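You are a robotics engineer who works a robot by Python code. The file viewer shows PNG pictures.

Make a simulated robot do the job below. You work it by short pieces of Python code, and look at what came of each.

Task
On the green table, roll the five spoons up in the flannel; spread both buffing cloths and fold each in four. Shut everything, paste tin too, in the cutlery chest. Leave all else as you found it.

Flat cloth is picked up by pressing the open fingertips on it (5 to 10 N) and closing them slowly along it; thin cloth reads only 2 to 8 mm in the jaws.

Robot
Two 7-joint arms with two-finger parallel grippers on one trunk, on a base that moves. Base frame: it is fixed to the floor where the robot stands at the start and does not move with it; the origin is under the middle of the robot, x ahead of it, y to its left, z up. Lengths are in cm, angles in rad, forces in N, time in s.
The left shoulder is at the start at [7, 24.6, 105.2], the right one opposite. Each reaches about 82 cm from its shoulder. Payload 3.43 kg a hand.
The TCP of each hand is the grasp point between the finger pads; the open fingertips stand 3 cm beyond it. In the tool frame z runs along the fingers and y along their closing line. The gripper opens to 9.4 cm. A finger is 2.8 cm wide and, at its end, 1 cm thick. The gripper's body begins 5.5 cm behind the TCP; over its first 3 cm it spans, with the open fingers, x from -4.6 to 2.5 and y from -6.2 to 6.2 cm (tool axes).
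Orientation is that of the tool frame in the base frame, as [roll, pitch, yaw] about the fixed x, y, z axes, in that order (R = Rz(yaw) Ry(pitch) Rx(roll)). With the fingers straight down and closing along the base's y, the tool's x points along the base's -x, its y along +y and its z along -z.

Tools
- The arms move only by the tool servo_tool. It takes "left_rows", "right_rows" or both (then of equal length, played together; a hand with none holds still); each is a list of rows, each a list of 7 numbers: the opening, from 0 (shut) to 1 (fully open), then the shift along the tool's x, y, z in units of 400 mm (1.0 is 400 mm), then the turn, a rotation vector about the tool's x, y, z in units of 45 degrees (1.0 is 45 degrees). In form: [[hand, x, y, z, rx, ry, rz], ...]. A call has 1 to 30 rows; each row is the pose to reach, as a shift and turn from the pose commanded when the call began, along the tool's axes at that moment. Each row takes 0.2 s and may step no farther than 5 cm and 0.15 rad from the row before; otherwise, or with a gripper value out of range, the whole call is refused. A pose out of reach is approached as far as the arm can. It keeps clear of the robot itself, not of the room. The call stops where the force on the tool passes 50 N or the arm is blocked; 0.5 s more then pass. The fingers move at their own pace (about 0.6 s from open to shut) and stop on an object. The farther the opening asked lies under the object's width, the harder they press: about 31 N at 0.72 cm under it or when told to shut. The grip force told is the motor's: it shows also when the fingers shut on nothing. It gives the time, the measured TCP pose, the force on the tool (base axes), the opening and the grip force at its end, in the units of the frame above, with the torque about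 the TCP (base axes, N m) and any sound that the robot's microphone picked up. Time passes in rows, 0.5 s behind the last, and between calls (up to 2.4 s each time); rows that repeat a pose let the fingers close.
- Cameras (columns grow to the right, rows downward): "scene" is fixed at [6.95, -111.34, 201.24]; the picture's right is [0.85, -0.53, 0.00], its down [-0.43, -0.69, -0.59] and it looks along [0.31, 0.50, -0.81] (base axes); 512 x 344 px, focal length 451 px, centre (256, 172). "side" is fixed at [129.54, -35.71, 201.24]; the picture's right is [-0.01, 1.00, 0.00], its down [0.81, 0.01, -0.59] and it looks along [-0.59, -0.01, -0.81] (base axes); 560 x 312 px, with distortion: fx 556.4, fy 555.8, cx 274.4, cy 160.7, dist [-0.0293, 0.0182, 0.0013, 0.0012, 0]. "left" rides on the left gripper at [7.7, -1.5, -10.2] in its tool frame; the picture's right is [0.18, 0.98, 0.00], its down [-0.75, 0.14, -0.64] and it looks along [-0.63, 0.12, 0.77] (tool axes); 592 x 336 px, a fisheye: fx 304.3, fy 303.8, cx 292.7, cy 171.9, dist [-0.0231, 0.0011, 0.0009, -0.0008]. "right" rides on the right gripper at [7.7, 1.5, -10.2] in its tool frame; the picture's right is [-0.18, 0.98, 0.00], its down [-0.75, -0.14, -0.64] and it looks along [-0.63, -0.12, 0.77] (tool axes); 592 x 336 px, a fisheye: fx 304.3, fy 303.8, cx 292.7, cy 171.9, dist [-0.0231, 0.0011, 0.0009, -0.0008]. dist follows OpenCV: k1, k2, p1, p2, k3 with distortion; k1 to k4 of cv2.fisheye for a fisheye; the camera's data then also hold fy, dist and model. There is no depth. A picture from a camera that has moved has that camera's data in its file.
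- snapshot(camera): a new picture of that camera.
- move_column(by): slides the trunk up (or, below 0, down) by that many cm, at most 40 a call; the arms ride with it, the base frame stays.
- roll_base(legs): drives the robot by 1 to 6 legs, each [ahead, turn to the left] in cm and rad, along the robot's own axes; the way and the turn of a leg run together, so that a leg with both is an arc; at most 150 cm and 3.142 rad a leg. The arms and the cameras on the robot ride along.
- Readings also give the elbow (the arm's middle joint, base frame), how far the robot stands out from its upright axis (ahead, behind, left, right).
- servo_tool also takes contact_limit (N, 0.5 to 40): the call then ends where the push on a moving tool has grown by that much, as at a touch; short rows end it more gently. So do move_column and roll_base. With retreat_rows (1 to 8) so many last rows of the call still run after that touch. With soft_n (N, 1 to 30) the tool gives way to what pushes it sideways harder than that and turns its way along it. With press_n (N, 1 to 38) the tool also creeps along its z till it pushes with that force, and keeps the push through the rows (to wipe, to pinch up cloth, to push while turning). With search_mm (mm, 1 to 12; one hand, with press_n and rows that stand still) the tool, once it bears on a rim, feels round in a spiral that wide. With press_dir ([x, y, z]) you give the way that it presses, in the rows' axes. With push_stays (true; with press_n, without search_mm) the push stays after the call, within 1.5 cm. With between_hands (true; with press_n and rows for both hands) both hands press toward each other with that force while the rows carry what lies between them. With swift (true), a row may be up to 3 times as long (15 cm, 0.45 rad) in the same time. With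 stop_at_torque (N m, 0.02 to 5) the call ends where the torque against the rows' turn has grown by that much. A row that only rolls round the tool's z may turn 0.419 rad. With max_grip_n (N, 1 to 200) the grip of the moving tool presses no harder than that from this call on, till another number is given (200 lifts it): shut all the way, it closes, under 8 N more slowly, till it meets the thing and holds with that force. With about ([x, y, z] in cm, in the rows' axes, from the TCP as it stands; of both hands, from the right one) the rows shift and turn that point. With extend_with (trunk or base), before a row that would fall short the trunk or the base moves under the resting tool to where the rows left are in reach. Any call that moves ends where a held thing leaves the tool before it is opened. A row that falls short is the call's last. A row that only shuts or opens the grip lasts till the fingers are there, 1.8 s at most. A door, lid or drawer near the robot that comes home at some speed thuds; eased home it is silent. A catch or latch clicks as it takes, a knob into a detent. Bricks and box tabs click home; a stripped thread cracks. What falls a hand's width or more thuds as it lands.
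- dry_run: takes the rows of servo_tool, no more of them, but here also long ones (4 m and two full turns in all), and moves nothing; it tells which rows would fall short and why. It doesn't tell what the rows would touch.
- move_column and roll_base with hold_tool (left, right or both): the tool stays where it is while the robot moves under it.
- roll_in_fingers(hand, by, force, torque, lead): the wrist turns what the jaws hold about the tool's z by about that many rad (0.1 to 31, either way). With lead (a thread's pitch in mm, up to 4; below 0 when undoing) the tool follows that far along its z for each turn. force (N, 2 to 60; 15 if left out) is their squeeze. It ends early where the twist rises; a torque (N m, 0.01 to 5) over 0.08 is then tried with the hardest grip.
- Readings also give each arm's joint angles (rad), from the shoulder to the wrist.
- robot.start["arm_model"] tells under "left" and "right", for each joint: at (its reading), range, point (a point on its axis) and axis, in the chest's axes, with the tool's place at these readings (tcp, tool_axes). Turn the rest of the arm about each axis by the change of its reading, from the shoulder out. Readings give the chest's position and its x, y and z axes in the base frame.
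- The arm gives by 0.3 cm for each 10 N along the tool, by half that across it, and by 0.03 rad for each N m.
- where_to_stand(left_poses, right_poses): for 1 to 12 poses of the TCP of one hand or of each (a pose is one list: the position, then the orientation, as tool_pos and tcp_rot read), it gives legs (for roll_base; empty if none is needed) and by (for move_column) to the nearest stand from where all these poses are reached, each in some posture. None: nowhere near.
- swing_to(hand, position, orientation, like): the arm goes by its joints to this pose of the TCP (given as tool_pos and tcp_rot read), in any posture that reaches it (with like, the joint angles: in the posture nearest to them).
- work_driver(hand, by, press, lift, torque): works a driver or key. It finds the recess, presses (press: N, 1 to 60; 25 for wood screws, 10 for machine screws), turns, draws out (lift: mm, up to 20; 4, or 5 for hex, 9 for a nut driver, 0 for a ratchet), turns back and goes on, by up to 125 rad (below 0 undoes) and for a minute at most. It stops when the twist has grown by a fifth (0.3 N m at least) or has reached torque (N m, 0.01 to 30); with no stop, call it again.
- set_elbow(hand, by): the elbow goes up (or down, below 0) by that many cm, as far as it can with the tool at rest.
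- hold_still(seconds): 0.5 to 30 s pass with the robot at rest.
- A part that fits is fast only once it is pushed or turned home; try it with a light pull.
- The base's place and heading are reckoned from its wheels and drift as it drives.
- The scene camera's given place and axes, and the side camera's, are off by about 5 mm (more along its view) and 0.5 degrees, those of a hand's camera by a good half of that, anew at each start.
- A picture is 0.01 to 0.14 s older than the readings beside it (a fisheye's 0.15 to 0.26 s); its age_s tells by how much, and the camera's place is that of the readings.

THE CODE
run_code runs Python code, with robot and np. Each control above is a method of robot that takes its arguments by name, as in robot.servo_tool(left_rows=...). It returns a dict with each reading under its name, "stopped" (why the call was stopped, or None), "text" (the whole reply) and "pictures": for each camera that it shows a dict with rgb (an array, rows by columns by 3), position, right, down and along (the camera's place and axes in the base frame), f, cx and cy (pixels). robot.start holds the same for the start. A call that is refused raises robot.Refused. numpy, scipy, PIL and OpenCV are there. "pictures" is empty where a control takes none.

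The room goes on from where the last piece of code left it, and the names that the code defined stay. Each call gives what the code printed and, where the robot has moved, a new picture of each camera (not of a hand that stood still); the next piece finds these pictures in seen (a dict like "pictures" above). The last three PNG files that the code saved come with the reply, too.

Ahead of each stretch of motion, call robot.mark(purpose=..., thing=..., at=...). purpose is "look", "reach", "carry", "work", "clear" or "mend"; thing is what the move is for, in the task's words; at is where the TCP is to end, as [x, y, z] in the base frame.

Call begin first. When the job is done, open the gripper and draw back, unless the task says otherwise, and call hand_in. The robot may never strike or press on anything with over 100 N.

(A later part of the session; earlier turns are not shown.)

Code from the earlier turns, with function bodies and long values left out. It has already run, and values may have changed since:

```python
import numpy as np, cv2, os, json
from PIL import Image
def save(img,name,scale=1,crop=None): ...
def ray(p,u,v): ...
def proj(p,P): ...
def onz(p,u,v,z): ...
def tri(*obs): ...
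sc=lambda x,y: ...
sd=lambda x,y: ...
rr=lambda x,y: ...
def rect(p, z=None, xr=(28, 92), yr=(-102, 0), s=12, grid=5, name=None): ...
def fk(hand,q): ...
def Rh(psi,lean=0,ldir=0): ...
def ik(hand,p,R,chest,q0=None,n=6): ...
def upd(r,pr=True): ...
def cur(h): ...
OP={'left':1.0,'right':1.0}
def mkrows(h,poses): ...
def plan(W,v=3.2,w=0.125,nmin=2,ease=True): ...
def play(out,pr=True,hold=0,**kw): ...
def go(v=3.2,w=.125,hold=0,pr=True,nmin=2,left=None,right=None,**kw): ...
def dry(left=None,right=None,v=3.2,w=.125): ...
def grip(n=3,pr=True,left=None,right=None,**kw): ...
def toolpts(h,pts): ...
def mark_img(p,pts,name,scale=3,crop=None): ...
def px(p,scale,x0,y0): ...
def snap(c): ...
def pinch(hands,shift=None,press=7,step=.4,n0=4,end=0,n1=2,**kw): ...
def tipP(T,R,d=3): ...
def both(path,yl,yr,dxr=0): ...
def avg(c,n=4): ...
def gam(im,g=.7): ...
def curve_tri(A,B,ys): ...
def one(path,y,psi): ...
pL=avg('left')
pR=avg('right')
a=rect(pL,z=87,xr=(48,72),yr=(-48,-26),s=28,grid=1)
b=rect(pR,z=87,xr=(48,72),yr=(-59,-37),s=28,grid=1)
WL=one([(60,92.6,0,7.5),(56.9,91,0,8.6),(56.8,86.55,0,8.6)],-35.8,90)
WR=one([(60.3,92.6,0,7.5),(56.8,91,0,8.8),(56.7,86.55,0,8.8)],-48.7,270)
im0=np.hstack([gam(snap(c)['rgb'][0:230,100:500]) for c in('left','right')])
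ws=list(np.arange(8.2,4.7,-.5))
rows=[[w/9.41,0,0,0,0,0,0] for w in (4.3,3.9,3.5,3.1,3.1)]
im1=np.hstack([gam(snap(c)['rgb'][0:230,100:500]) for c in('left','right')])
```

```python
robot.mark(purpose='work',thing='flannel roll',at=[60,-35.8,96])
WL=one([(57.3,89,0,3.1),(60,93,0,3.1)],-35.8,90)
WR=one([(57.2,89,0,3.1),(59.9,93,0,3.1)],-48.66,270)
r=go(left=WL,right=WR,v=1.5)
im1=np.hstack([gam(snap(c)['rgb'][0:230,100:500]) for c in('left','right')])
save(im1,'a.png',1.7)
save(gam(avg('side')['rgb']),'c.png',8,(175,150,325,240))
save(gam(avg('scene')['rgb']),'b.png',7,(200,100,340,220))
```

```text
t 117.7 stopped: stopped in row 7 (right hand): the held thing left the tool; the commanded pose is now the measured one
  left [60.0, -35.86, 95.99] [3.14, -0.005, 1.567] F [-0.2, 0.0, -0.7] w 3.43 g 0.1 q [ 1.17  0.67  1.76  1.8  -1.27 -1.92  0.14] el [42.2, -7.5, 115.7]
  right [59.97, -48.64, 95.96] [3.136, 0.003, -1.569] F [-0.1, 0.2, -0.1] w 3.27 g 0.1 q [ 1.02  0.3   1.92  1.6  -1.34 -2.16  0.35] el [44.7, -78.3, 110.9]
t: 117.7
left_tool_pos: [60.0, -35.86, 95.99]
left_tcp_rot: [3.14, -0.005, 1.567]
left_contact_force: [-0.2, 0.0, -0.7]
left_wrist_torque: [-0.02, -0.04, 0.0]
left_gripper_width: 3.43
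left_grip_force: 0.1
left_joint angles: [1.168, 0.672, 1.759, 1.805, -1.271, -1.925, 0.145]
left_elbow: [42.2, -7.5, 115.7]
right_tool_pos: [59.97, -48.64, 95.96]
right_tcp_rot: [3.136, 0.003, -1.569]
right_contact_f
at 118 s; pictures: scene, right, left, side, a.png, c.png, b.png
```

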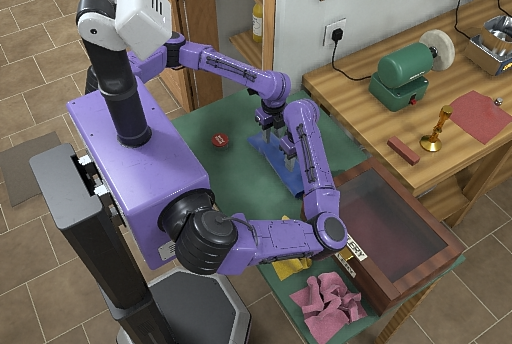

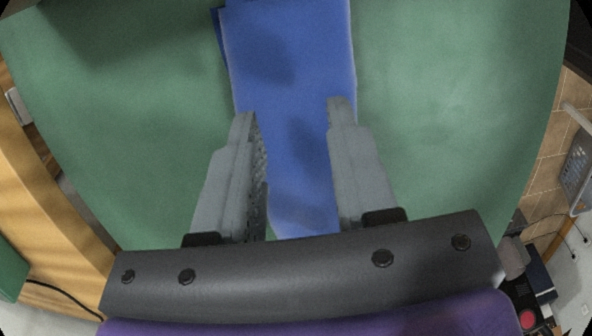

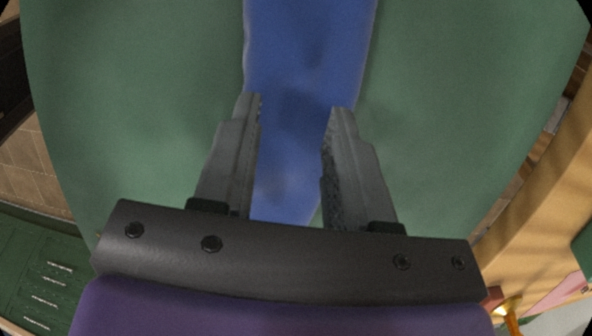

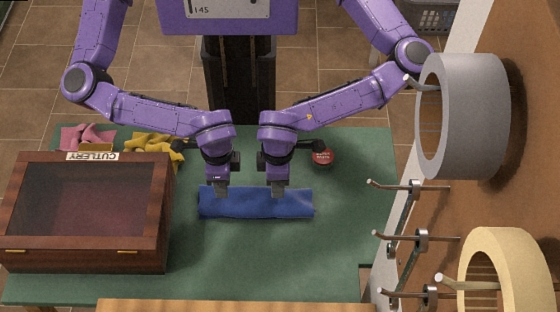

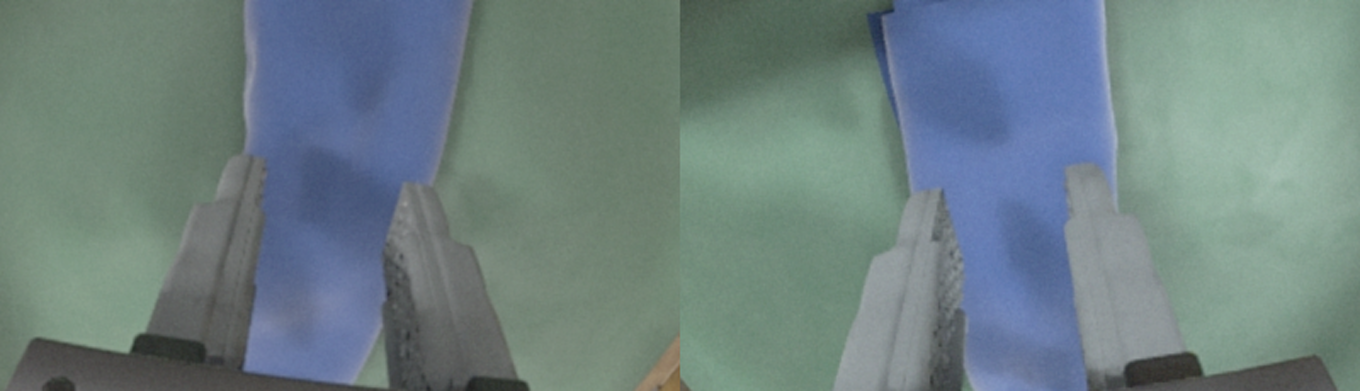

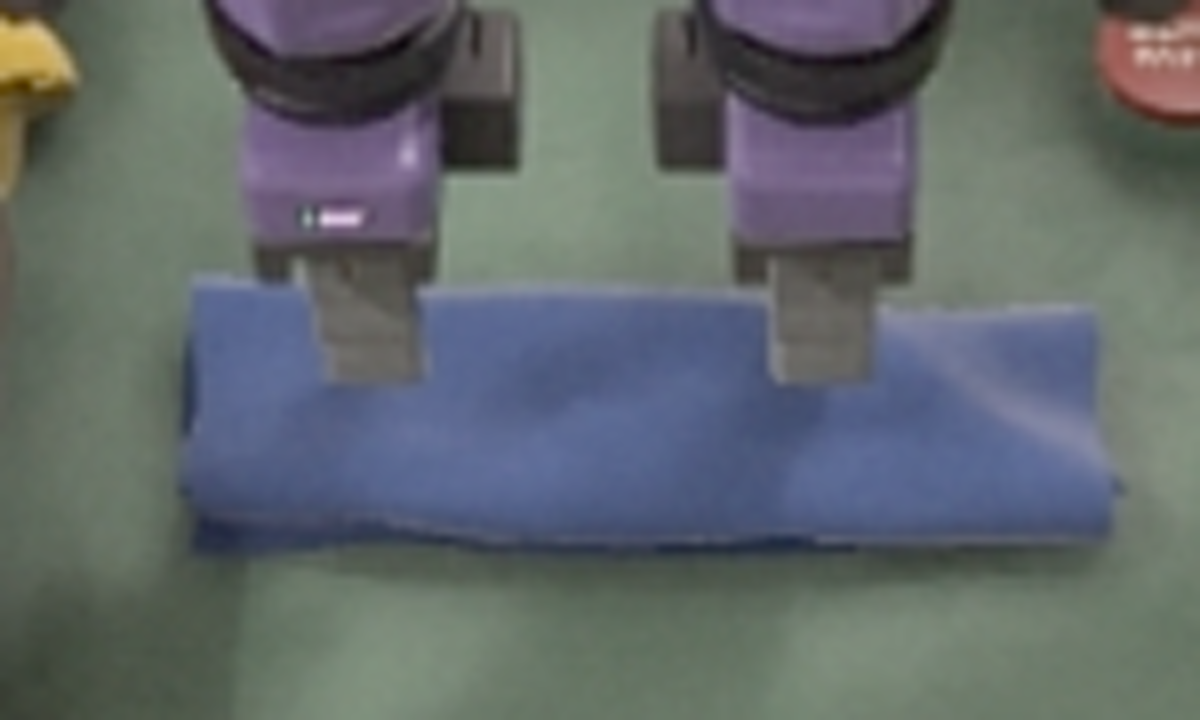

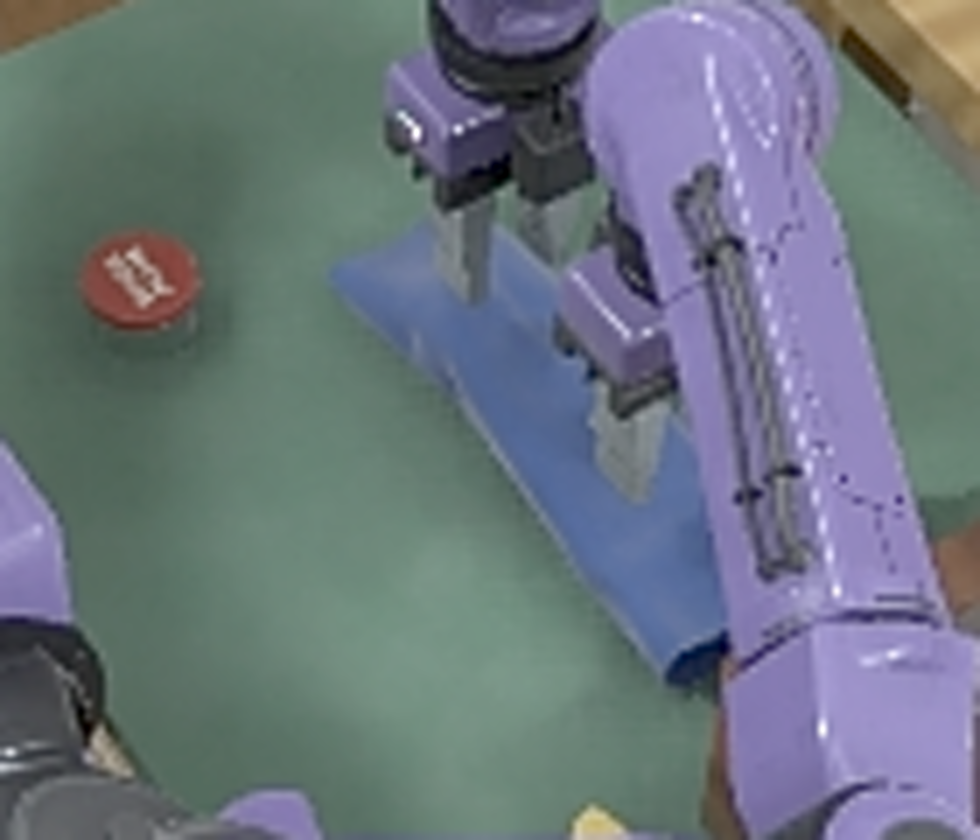

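```python
P5={c:avg(c,8) for c in('left','right','scene','side')}
a=rect(P5['left'],z=87.3,xr=(52,70),yr=(-48,-26),s=28,grid=1);b=rect(P5['right'],z=87.3,xr=(52,70),yr=(-59,-37),s=28,grid=1)
Image.fromarray(gam(np.hstack([a,b]))).save('a.png')
e1=cv2.resize(gam(P5['scene']['rgb'][175:205,282:312],.55),None,fx=20,fy=20,interpolation=cv2.INTER_CUBIC)
e2=cv2.resize(gam(P5['side']['rgb'][182:222,190:230],.55),None,fx=15,fy=15,interpolation=cv2.INTER_CUBIC)
Image.fromarray(np.hstack([e1,e2])).save('b.png')
save(gam(P5['right']['rgb'],.6),'c.png',6,(190,0,380,130))
```

```text
at 118 s; pictures: a.png, b.png, c.png
```

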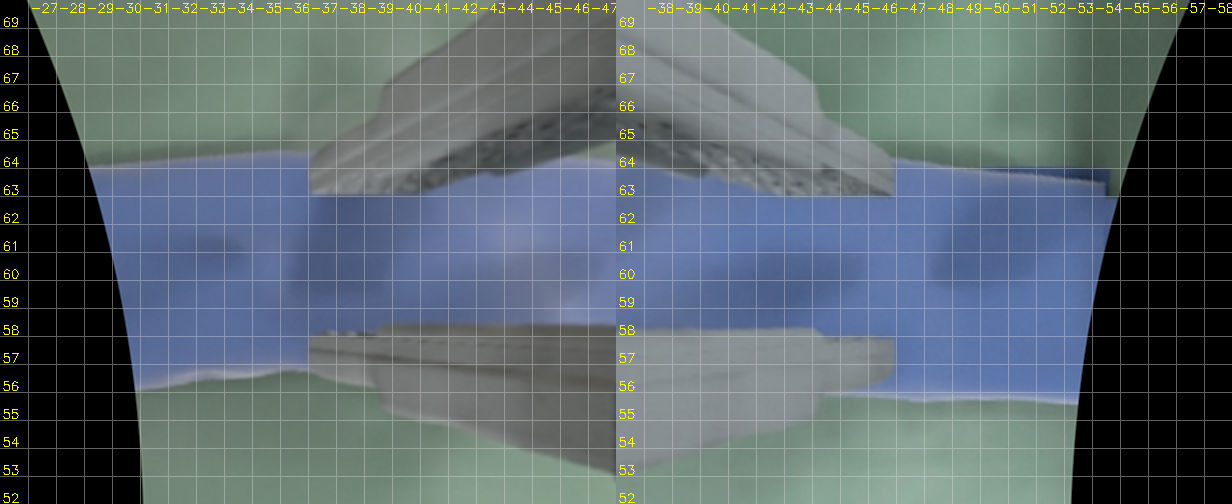

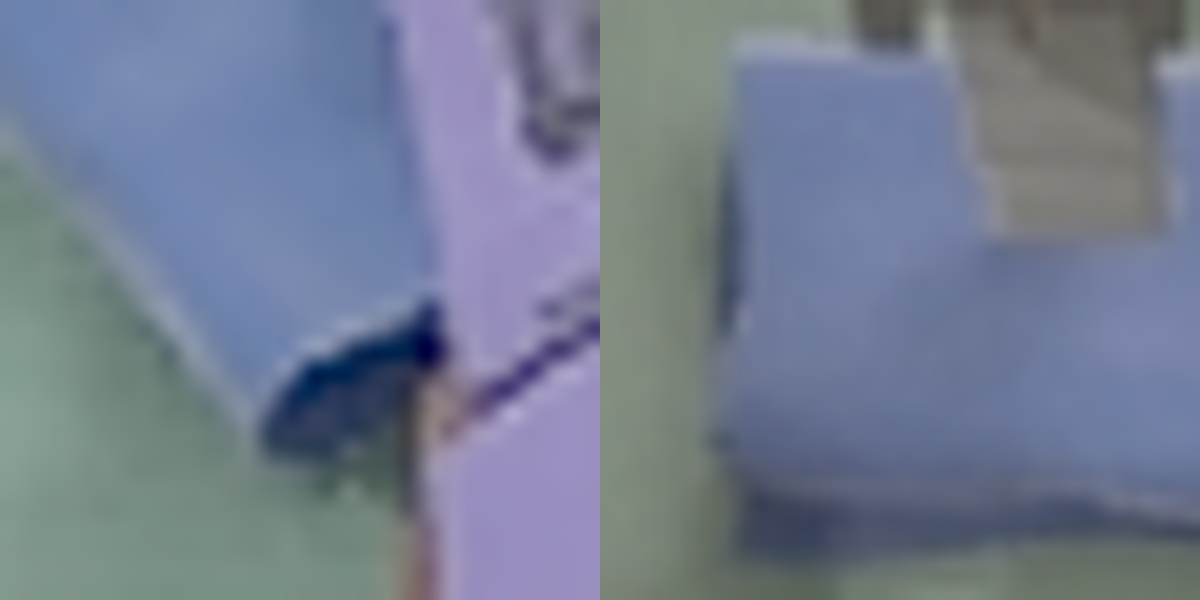

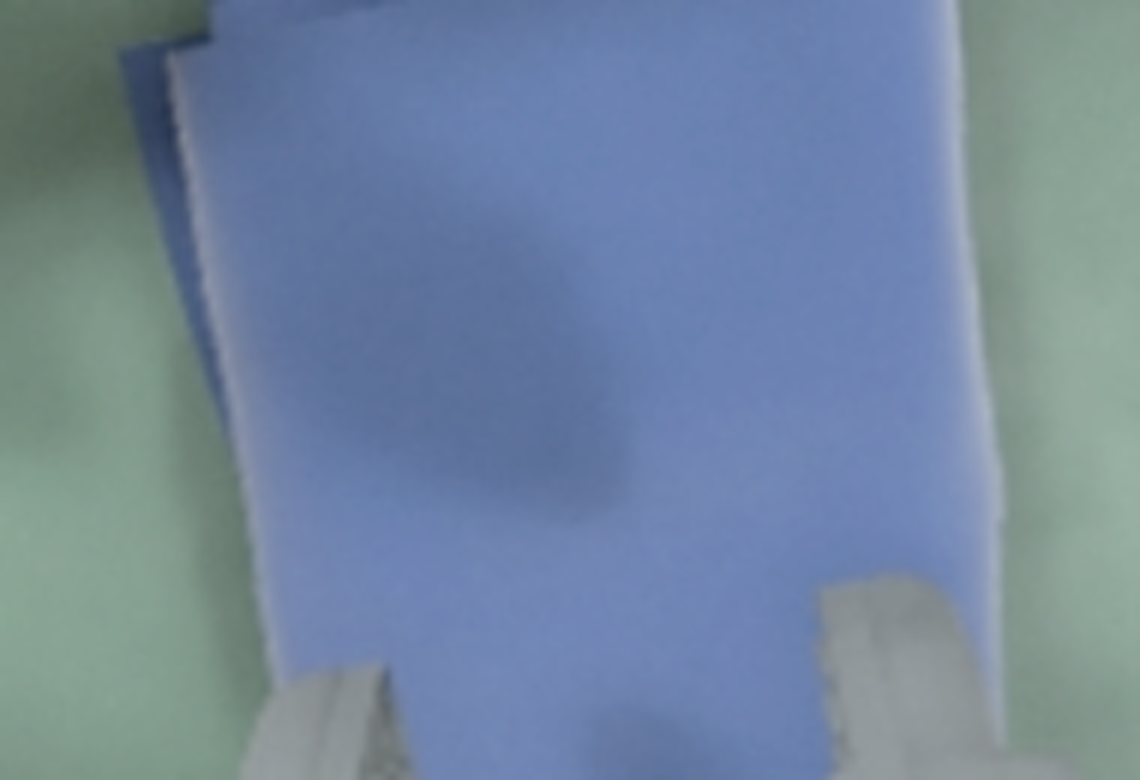

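```python
robot.mark(purpose='mend',thing='flannel roll',at=[60.1,-42.6,89.7])
RV=Rh(90,40,90)
WL=[([60.5,-29,96.5],Rh(90,15,90),6),([61,-22,94],Rh(90,32,90),8),([61.3,-20.5,92.5],RV,9.4)]
WR=[([60,-46,95.8],Rh(270),8),([60.1,-43,94.5],None,9.4),([60.1,-42.6,93.5],None,9.4)]
dry(left=WL,right=WR)
r=go(left=WL,right=WR,v=2.2,max_grip_n=200)
pL=avg('left',6);pR=avg('right')
save(gam(pL['rgb'],.55),'a.png',6,(190,40,410,200))
rect(pR,z=87.3,xr=(50,70),yr=(-54,-32),s=30,grid=1,name='b.png')
```

```text
8 rows; every row is in reach
t 120.6 stopped: None
  left [61.36, -20.44, 92.5] [3.14, 0.7, 1.571] F [-0.1, -1.5, -0.4] w 9.41 g 0.1 q [ 0.73  1.13  2.13  1.6  -0.82 -1.36 -1.01] el [30.3, 1.8, 115.0]
  right [60.08, -42.59, 93.5] [-3.14, -0.002, -1.569] F [0.2, -0.2, 0.1] w 9.36 g 0.1 q [ 1.03  0.1   1.87  1.4  -1.45 -2.07  0.31] el [45.2, -72.6, 110.5]
at 121 s; pictures: scene, right, left, side, a.png, b.png
```

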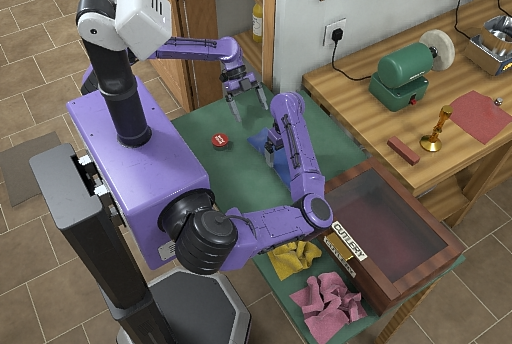

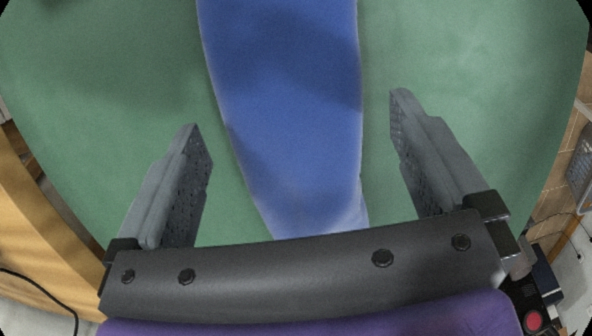

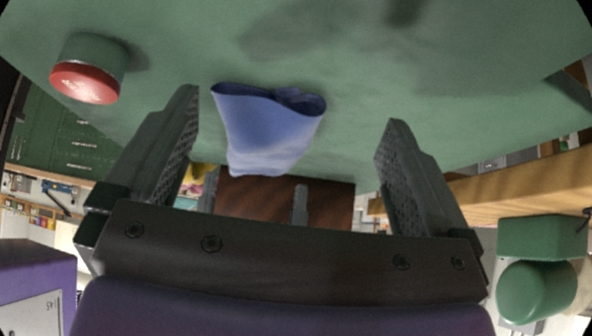

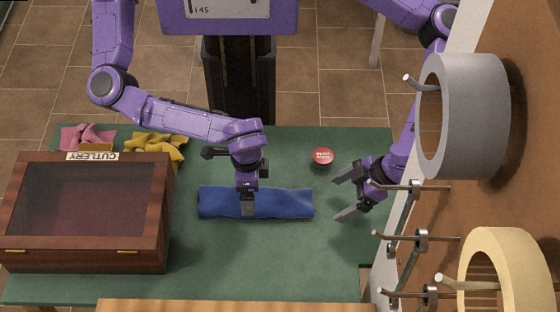

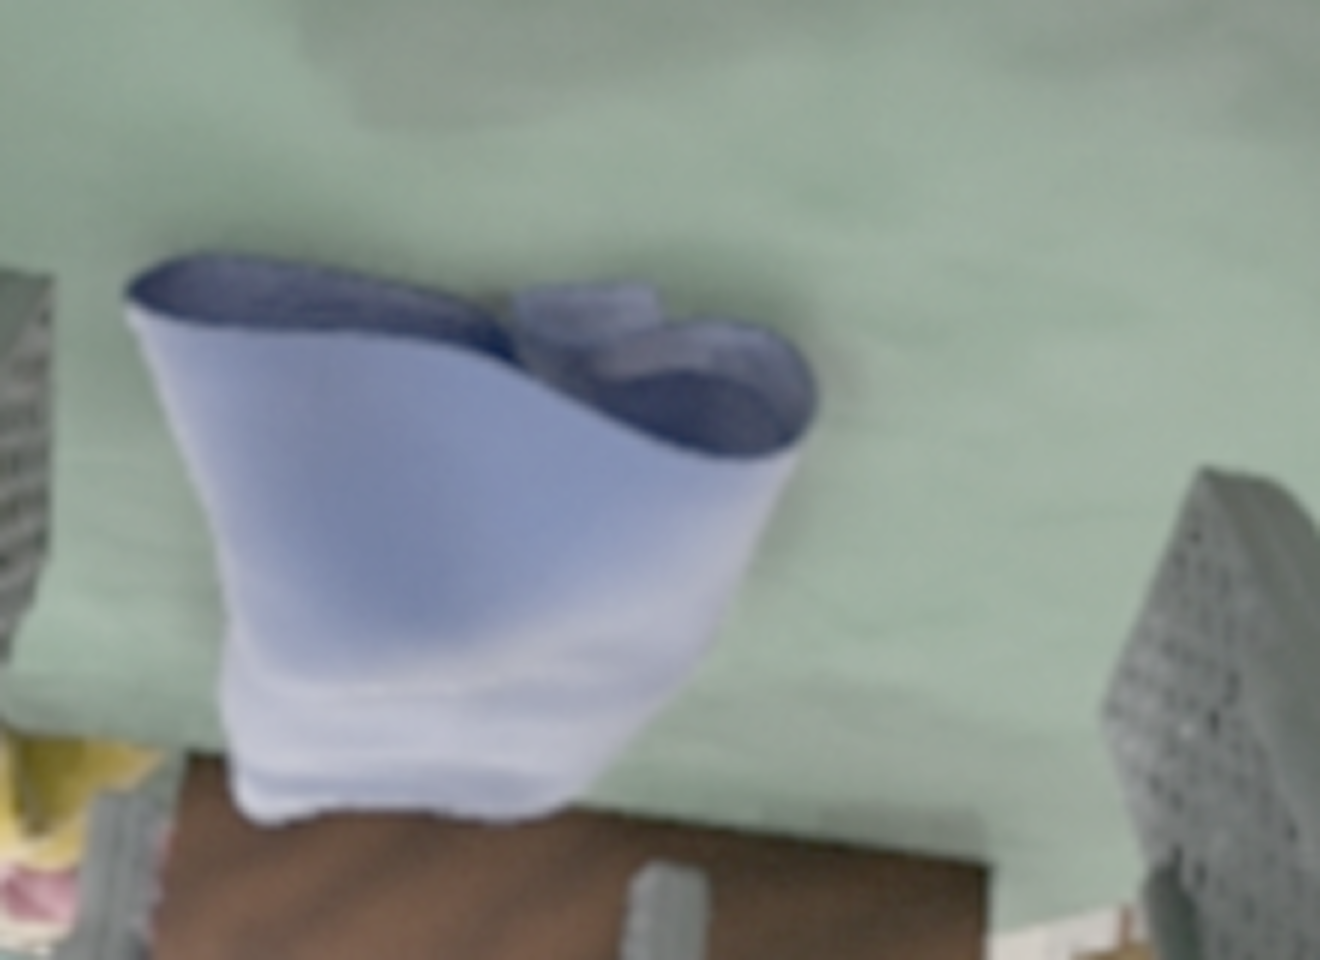

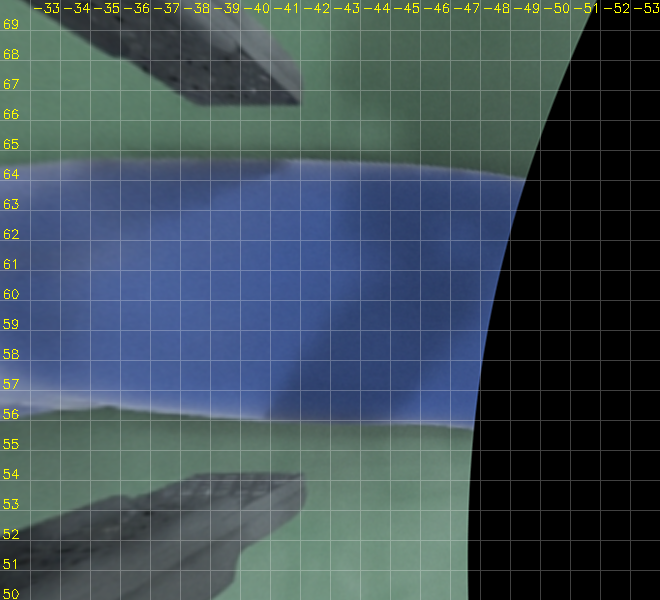

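```python
def stretch(im,lo=1,hi=80,g=.8):
    im=im.astype(float);a=np.percentile(im,lo);b=np.percentile(im,hi);return (255*np.clip((im-a)/(b-a),0,1)**g).astype(np.uint8)
def endview(p,y0,xr=(52,68),zr=(84.5,93),s=80,name=None):
    H=int((zr[1]-zr[0])*s);W=int((xr[1]-xr[0])*s)
    Z=zr[1]-(np.arange(H)+.5)/s;X=xr[0]+(np.arange(W)+.5)/s
    ZZ,XX=np.meshgrid(Z,X,indexing='ij');uv=proj(p,np.stack([XX.ravel(),np.full(XX.size,y0),ZZ.ravel()],1)).astype(np.float32).reshape(H,W,2)
    im=stretch(cv2.remap(np.ascontiguousarray(p['rgb']),uv[...,0],uv[...,1],cv2.INTER_CUBIC),.2,90)
    for x in range(int(np.ceil(xr[0])),int(xr[1])+1): cv2.putText(im,'|%d'%x,(int((x-xr[0])*s),14),0,.45,(255,0,0),1)
    for z in range(int(np.ceil(zr[0])),int(zr[1])+1): cv2.putText(im,'_%d'%z,(0,int((zr[1]-z)*s)),0,.45,(255,0,0),1)
    if name: Image.fromarray(im).save(name)
    return im
pL=avg('left',16)
endview(pL,-27.6,name='a.png')
```

```text
at 121 s; pictures: a.png
```

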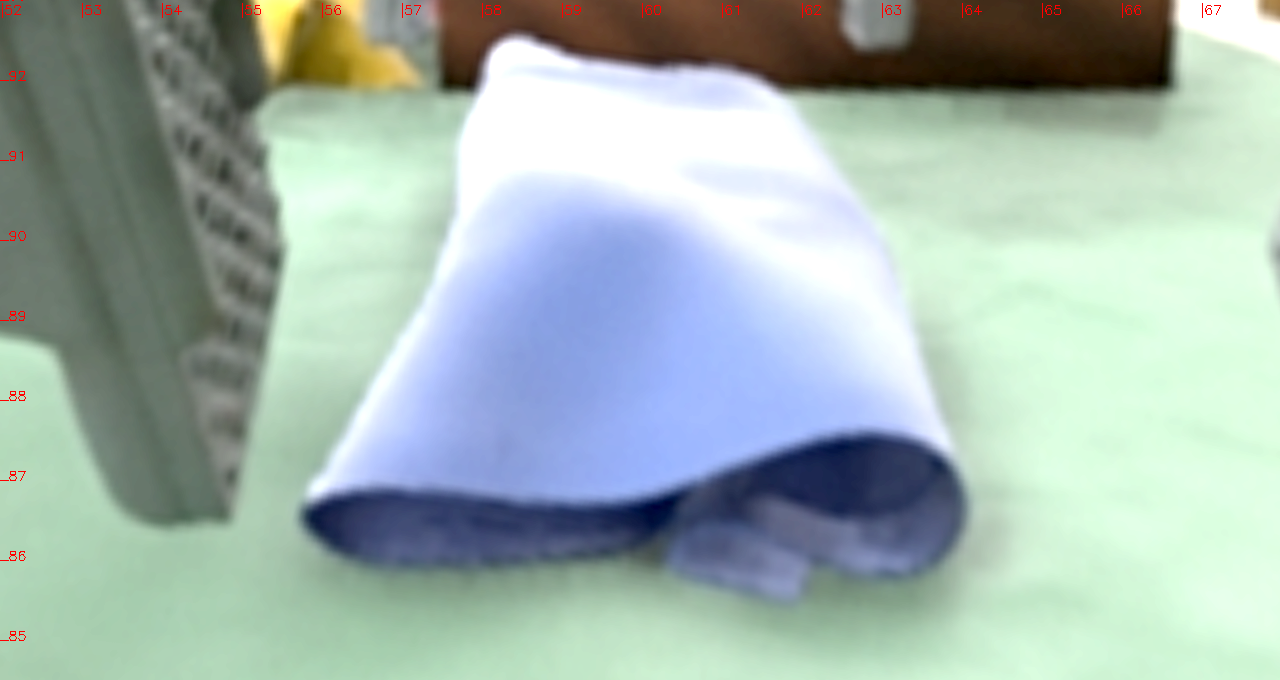

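```python
r=go(right=[([60.35,-41.8,92.3],Rh(270),9.41),([60.35,-41.7,89.55],Rh(270),9.41)],v=1.5,pr=False)
rows=[[w/9.41,0,0,0,0,0,0] for w in list(np.arange(8.8,1.2,-.6))+[0,0]]
r=upd(robot.servo_tool(right_rows=rows,max_grip_n=16));OP['right']=0
pL=avg('left',6);endview(pL,-27.6,zr=(84.5,96),s=70,name='a.png')
save(gam(avg('side')['rgb']),'c.png',8,(175,160,335,240))
```

```text
t 128.0 stopped: None
  left [61.35, -20.44, 92.48] [3.142, 0.7, 1.572] F [-0.4, -1.9, -0.1] w 9.41 g 0.1 q [ 0.73  1.13  2.13  1.6  -0.82 -1.36 -1.01] el [30.3, 1.8, 115.0]
  right [60.38, -41.68, 89.56] [-3.142, -0.003, -1.571] F [-0.1, -0.1, 0.9] w 1.7 g 14.7 q [ 0.97  0.05  1.86  1.29 -1.57 -1.97  0.22] el [44.3, -71.1, 109.1]
at 128 s; pictures: scene, right, side, a.png, c.png
```

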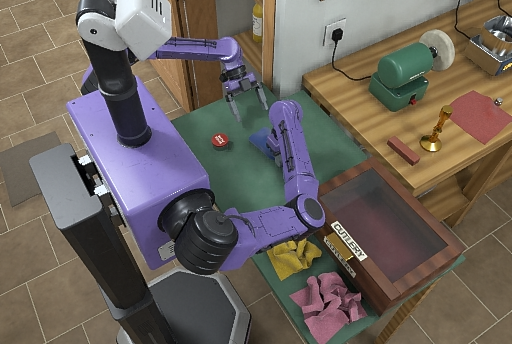

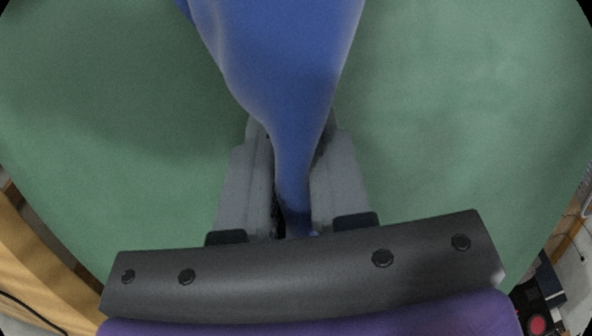

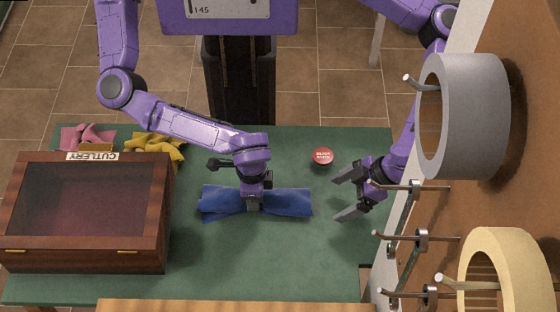

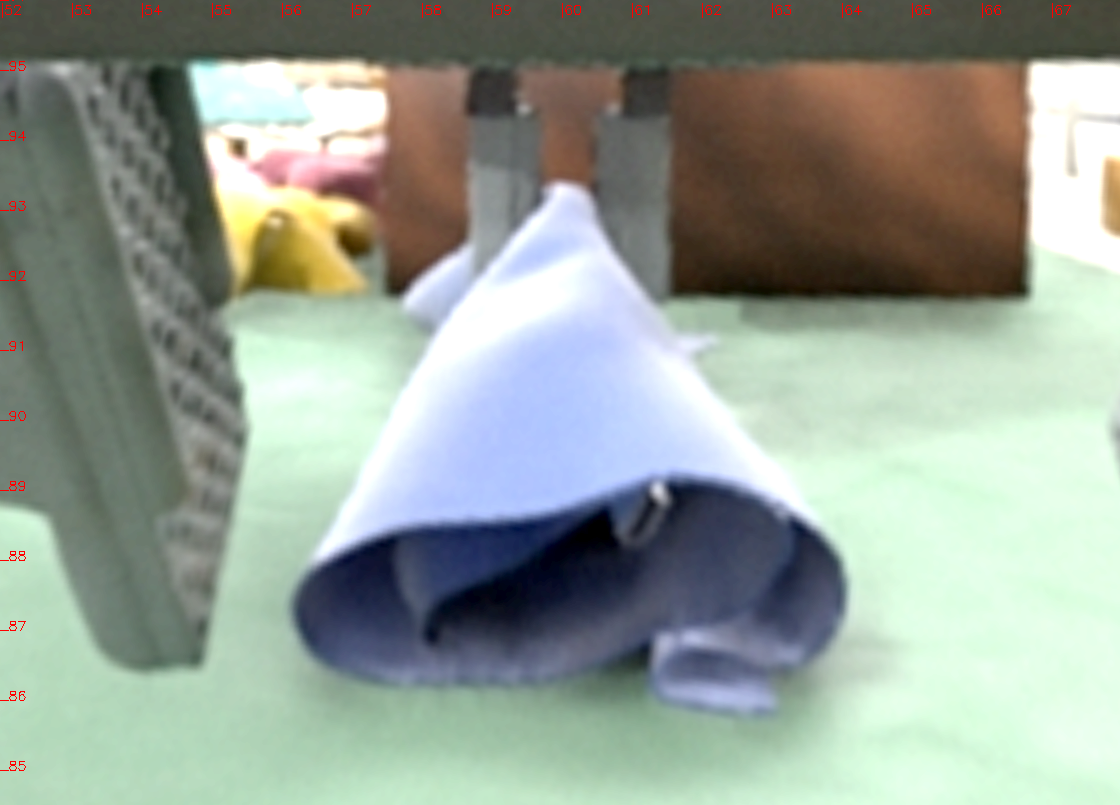

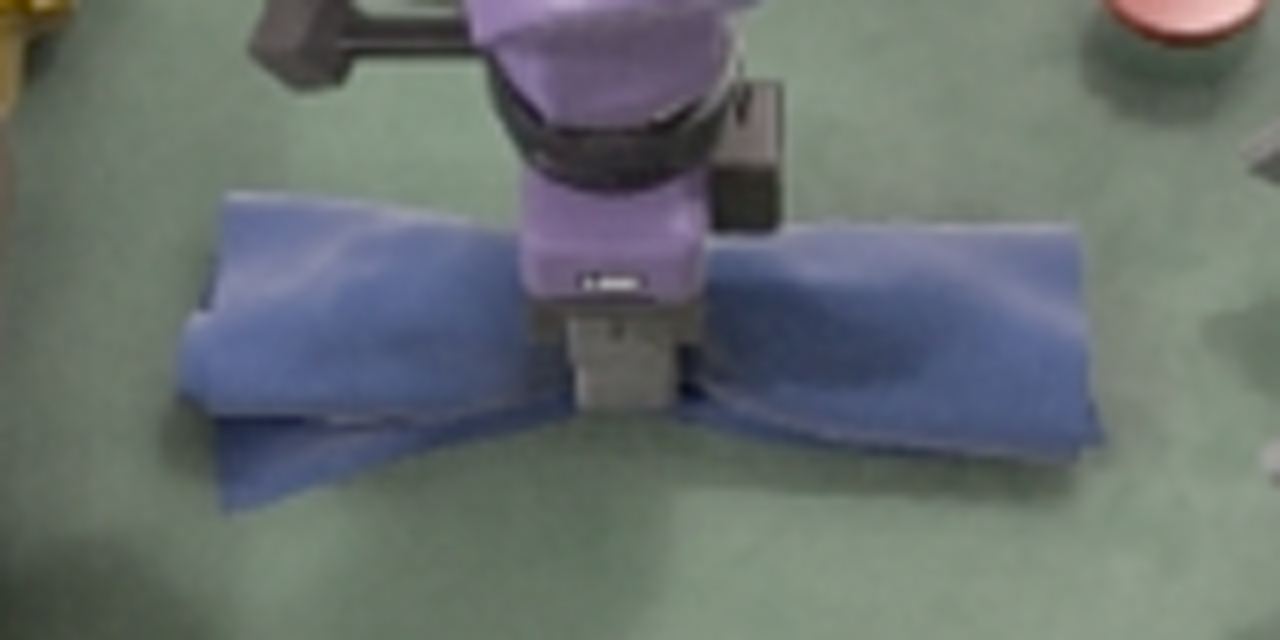

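```python
r=go(right=[([60.6,-41.7,92],Rh(270),0),([61.5,-41.7,95.5],Rh(270),0)],v=1.2)
pL=avg('left',6);endview(pL,-27.6,xr=(53,70),zr=(84.5,98),s=60,name='a.png')
save(gam(avg('side')['rgb']),'c.png',8,(175,155,335,235))
```

```text
t 129.9 stopped: None
  left [61.37, -20.44, 92.47] [3.142, 0.7, 1.572] F [-0.3, -1.3, -0.3] w 9.41 g 0.0 q [ 0.73  1.13  2.13  1.6  -0.82 -1.36 -1.01] el [30.3, 1.8, 115.0]
  right [61.54, -41.73, 95.47] [-3.142, -0.002, -1.572] F [0.2, 0.0, -2.3] w 1.68 g 14.2 q [ 1.06  0.05  1.9   1.33 -1.42 -2.11  0.31] el [45.7, -71.2, 111.5]
at 130 s; pictures: scene, right, side, a.png, c.png
```

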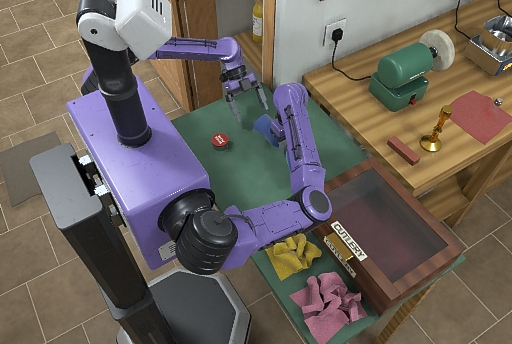

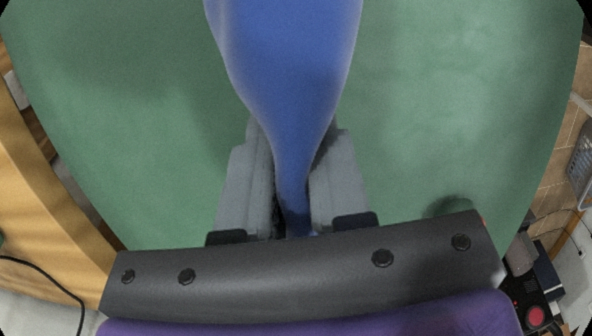

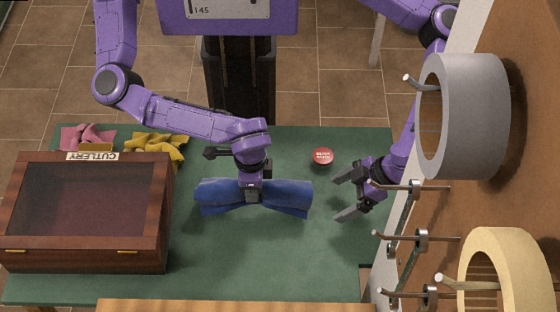

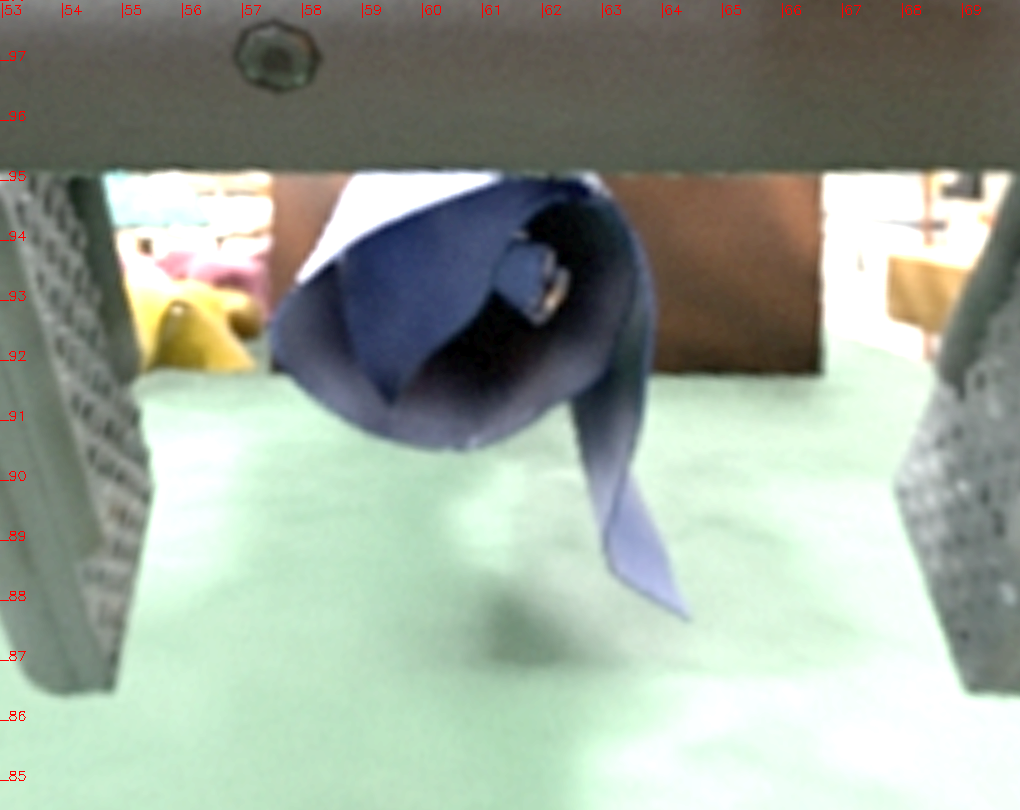

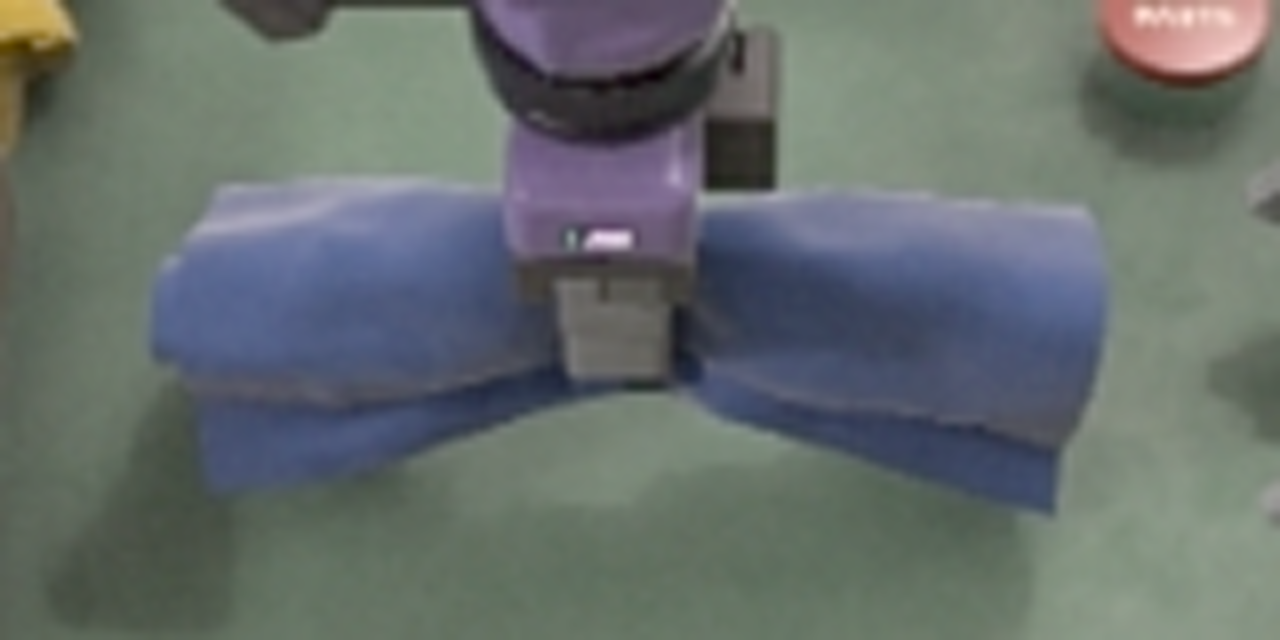

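```python
robot.mark(purpose='work',thing='flannel roll',at=[69.5,-42.7,89.6])
WR=one([(57.5,92.2,18,0),(58.5,91.2,22,0),(62,90.4,20,0),(65,89.4,12,0)],-42.3,270)
dry(right=WR+one([(68,87.8,3,0),(69.8,86.7,0,0)],-42.8,270))
r=go(right=WR,v=1.3,w=.09)
pL=avg('left',6);endview(pL,-28,xr=(55,72),zr=(84.5,96),s=60,name='a.png')
save(gam(avg('side')['rgb']),'c.png',8,(175,165,335,245))
```

```text
9 rows; every row is in reach
t 132.8 stopped: None
  left [61.38, -20.42, 92.44] [3.142, 0.7, 1.572] F [-0.1, -1.9, -0.5] w 9.41 g 0.1 q [ 0.73  1.13  2.13  1.6  -0.82 -1.36 -1.02] el [30.3, 1.8, 115.0]
  right [65.59, -42.25, 92.36] [2.93, 0.005, -1.571] F [-0.7, 0.4, -2.4] w 1.43 g 14.4 q [ 1.12 -0.13  1.96  0.8  -1.33 -2.08 -0.01] el [45.7, -66.0, 113.4]
at 134 s; pictures: scene, right, side, a.png, c.png
```

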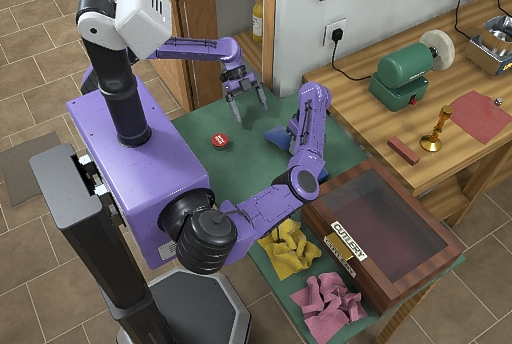

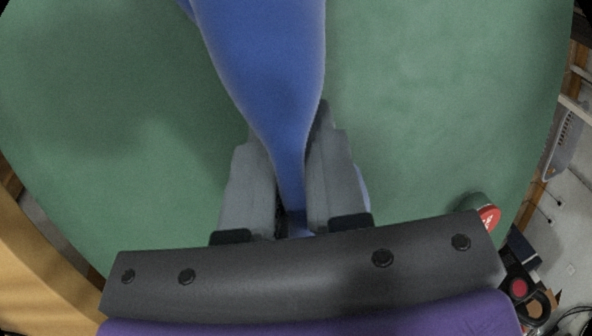

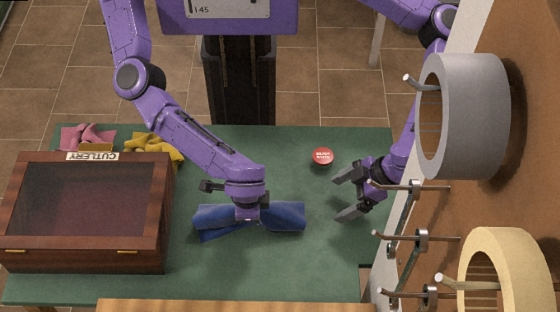

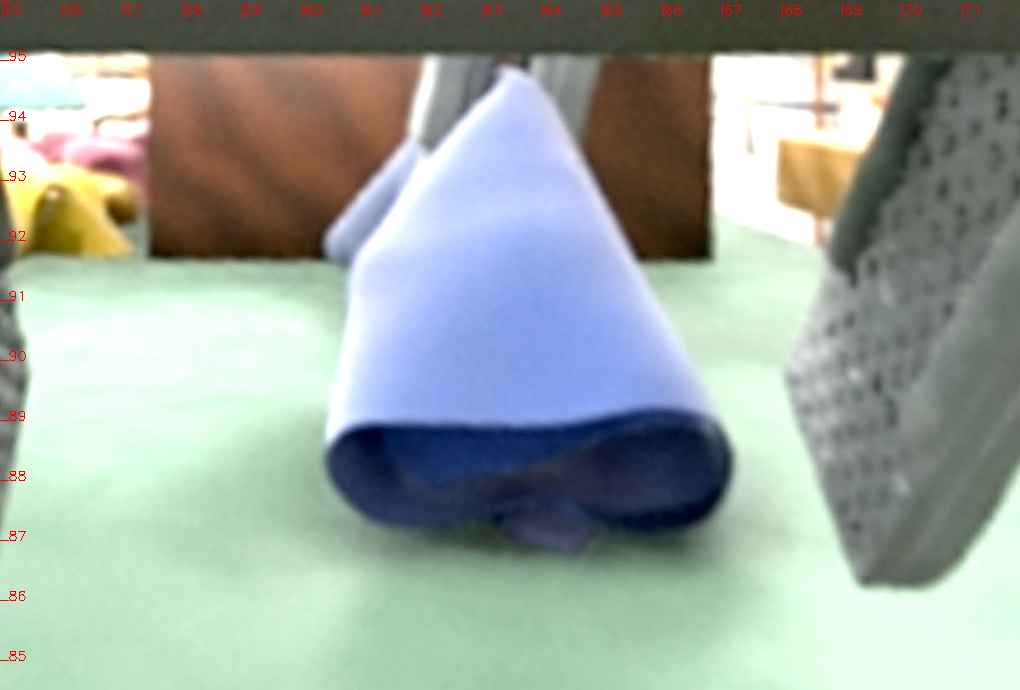

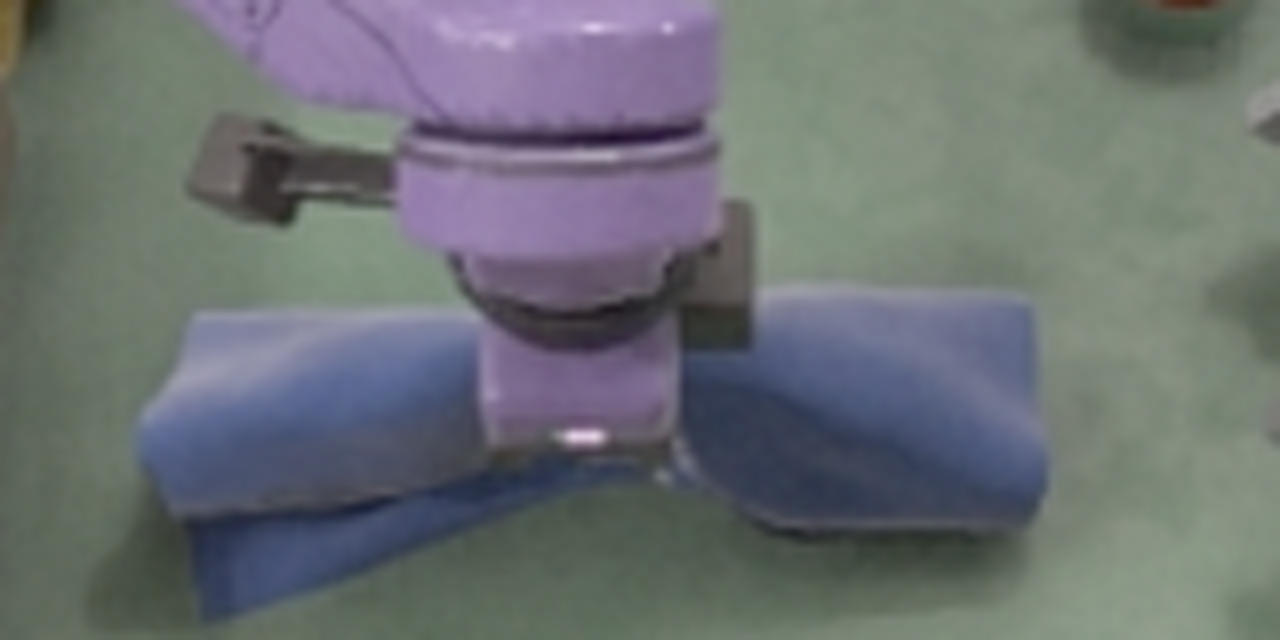

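```python
P6={c:avg(c,10) for c in('left','right','scene','side')}
save(gam(P6['side']['rgb'],.6),'a.png',10,(185,190,315,250))
save(gam(P6['scene']['rgb'],.6),'b.png',12,(255,115,340,195))
save(gam(P6['right']['rgb'],.6),'c.png',4,(150,0,420,240))
print(tri((P6['side'],175+205/8,165+622/8),(P6['right'],176,2)))
```

```text
(array([ 69.55, -51.52,  86.59]), [2.12, 2.12])
at 137 s; pictures: a.png, b.png, c.png
```

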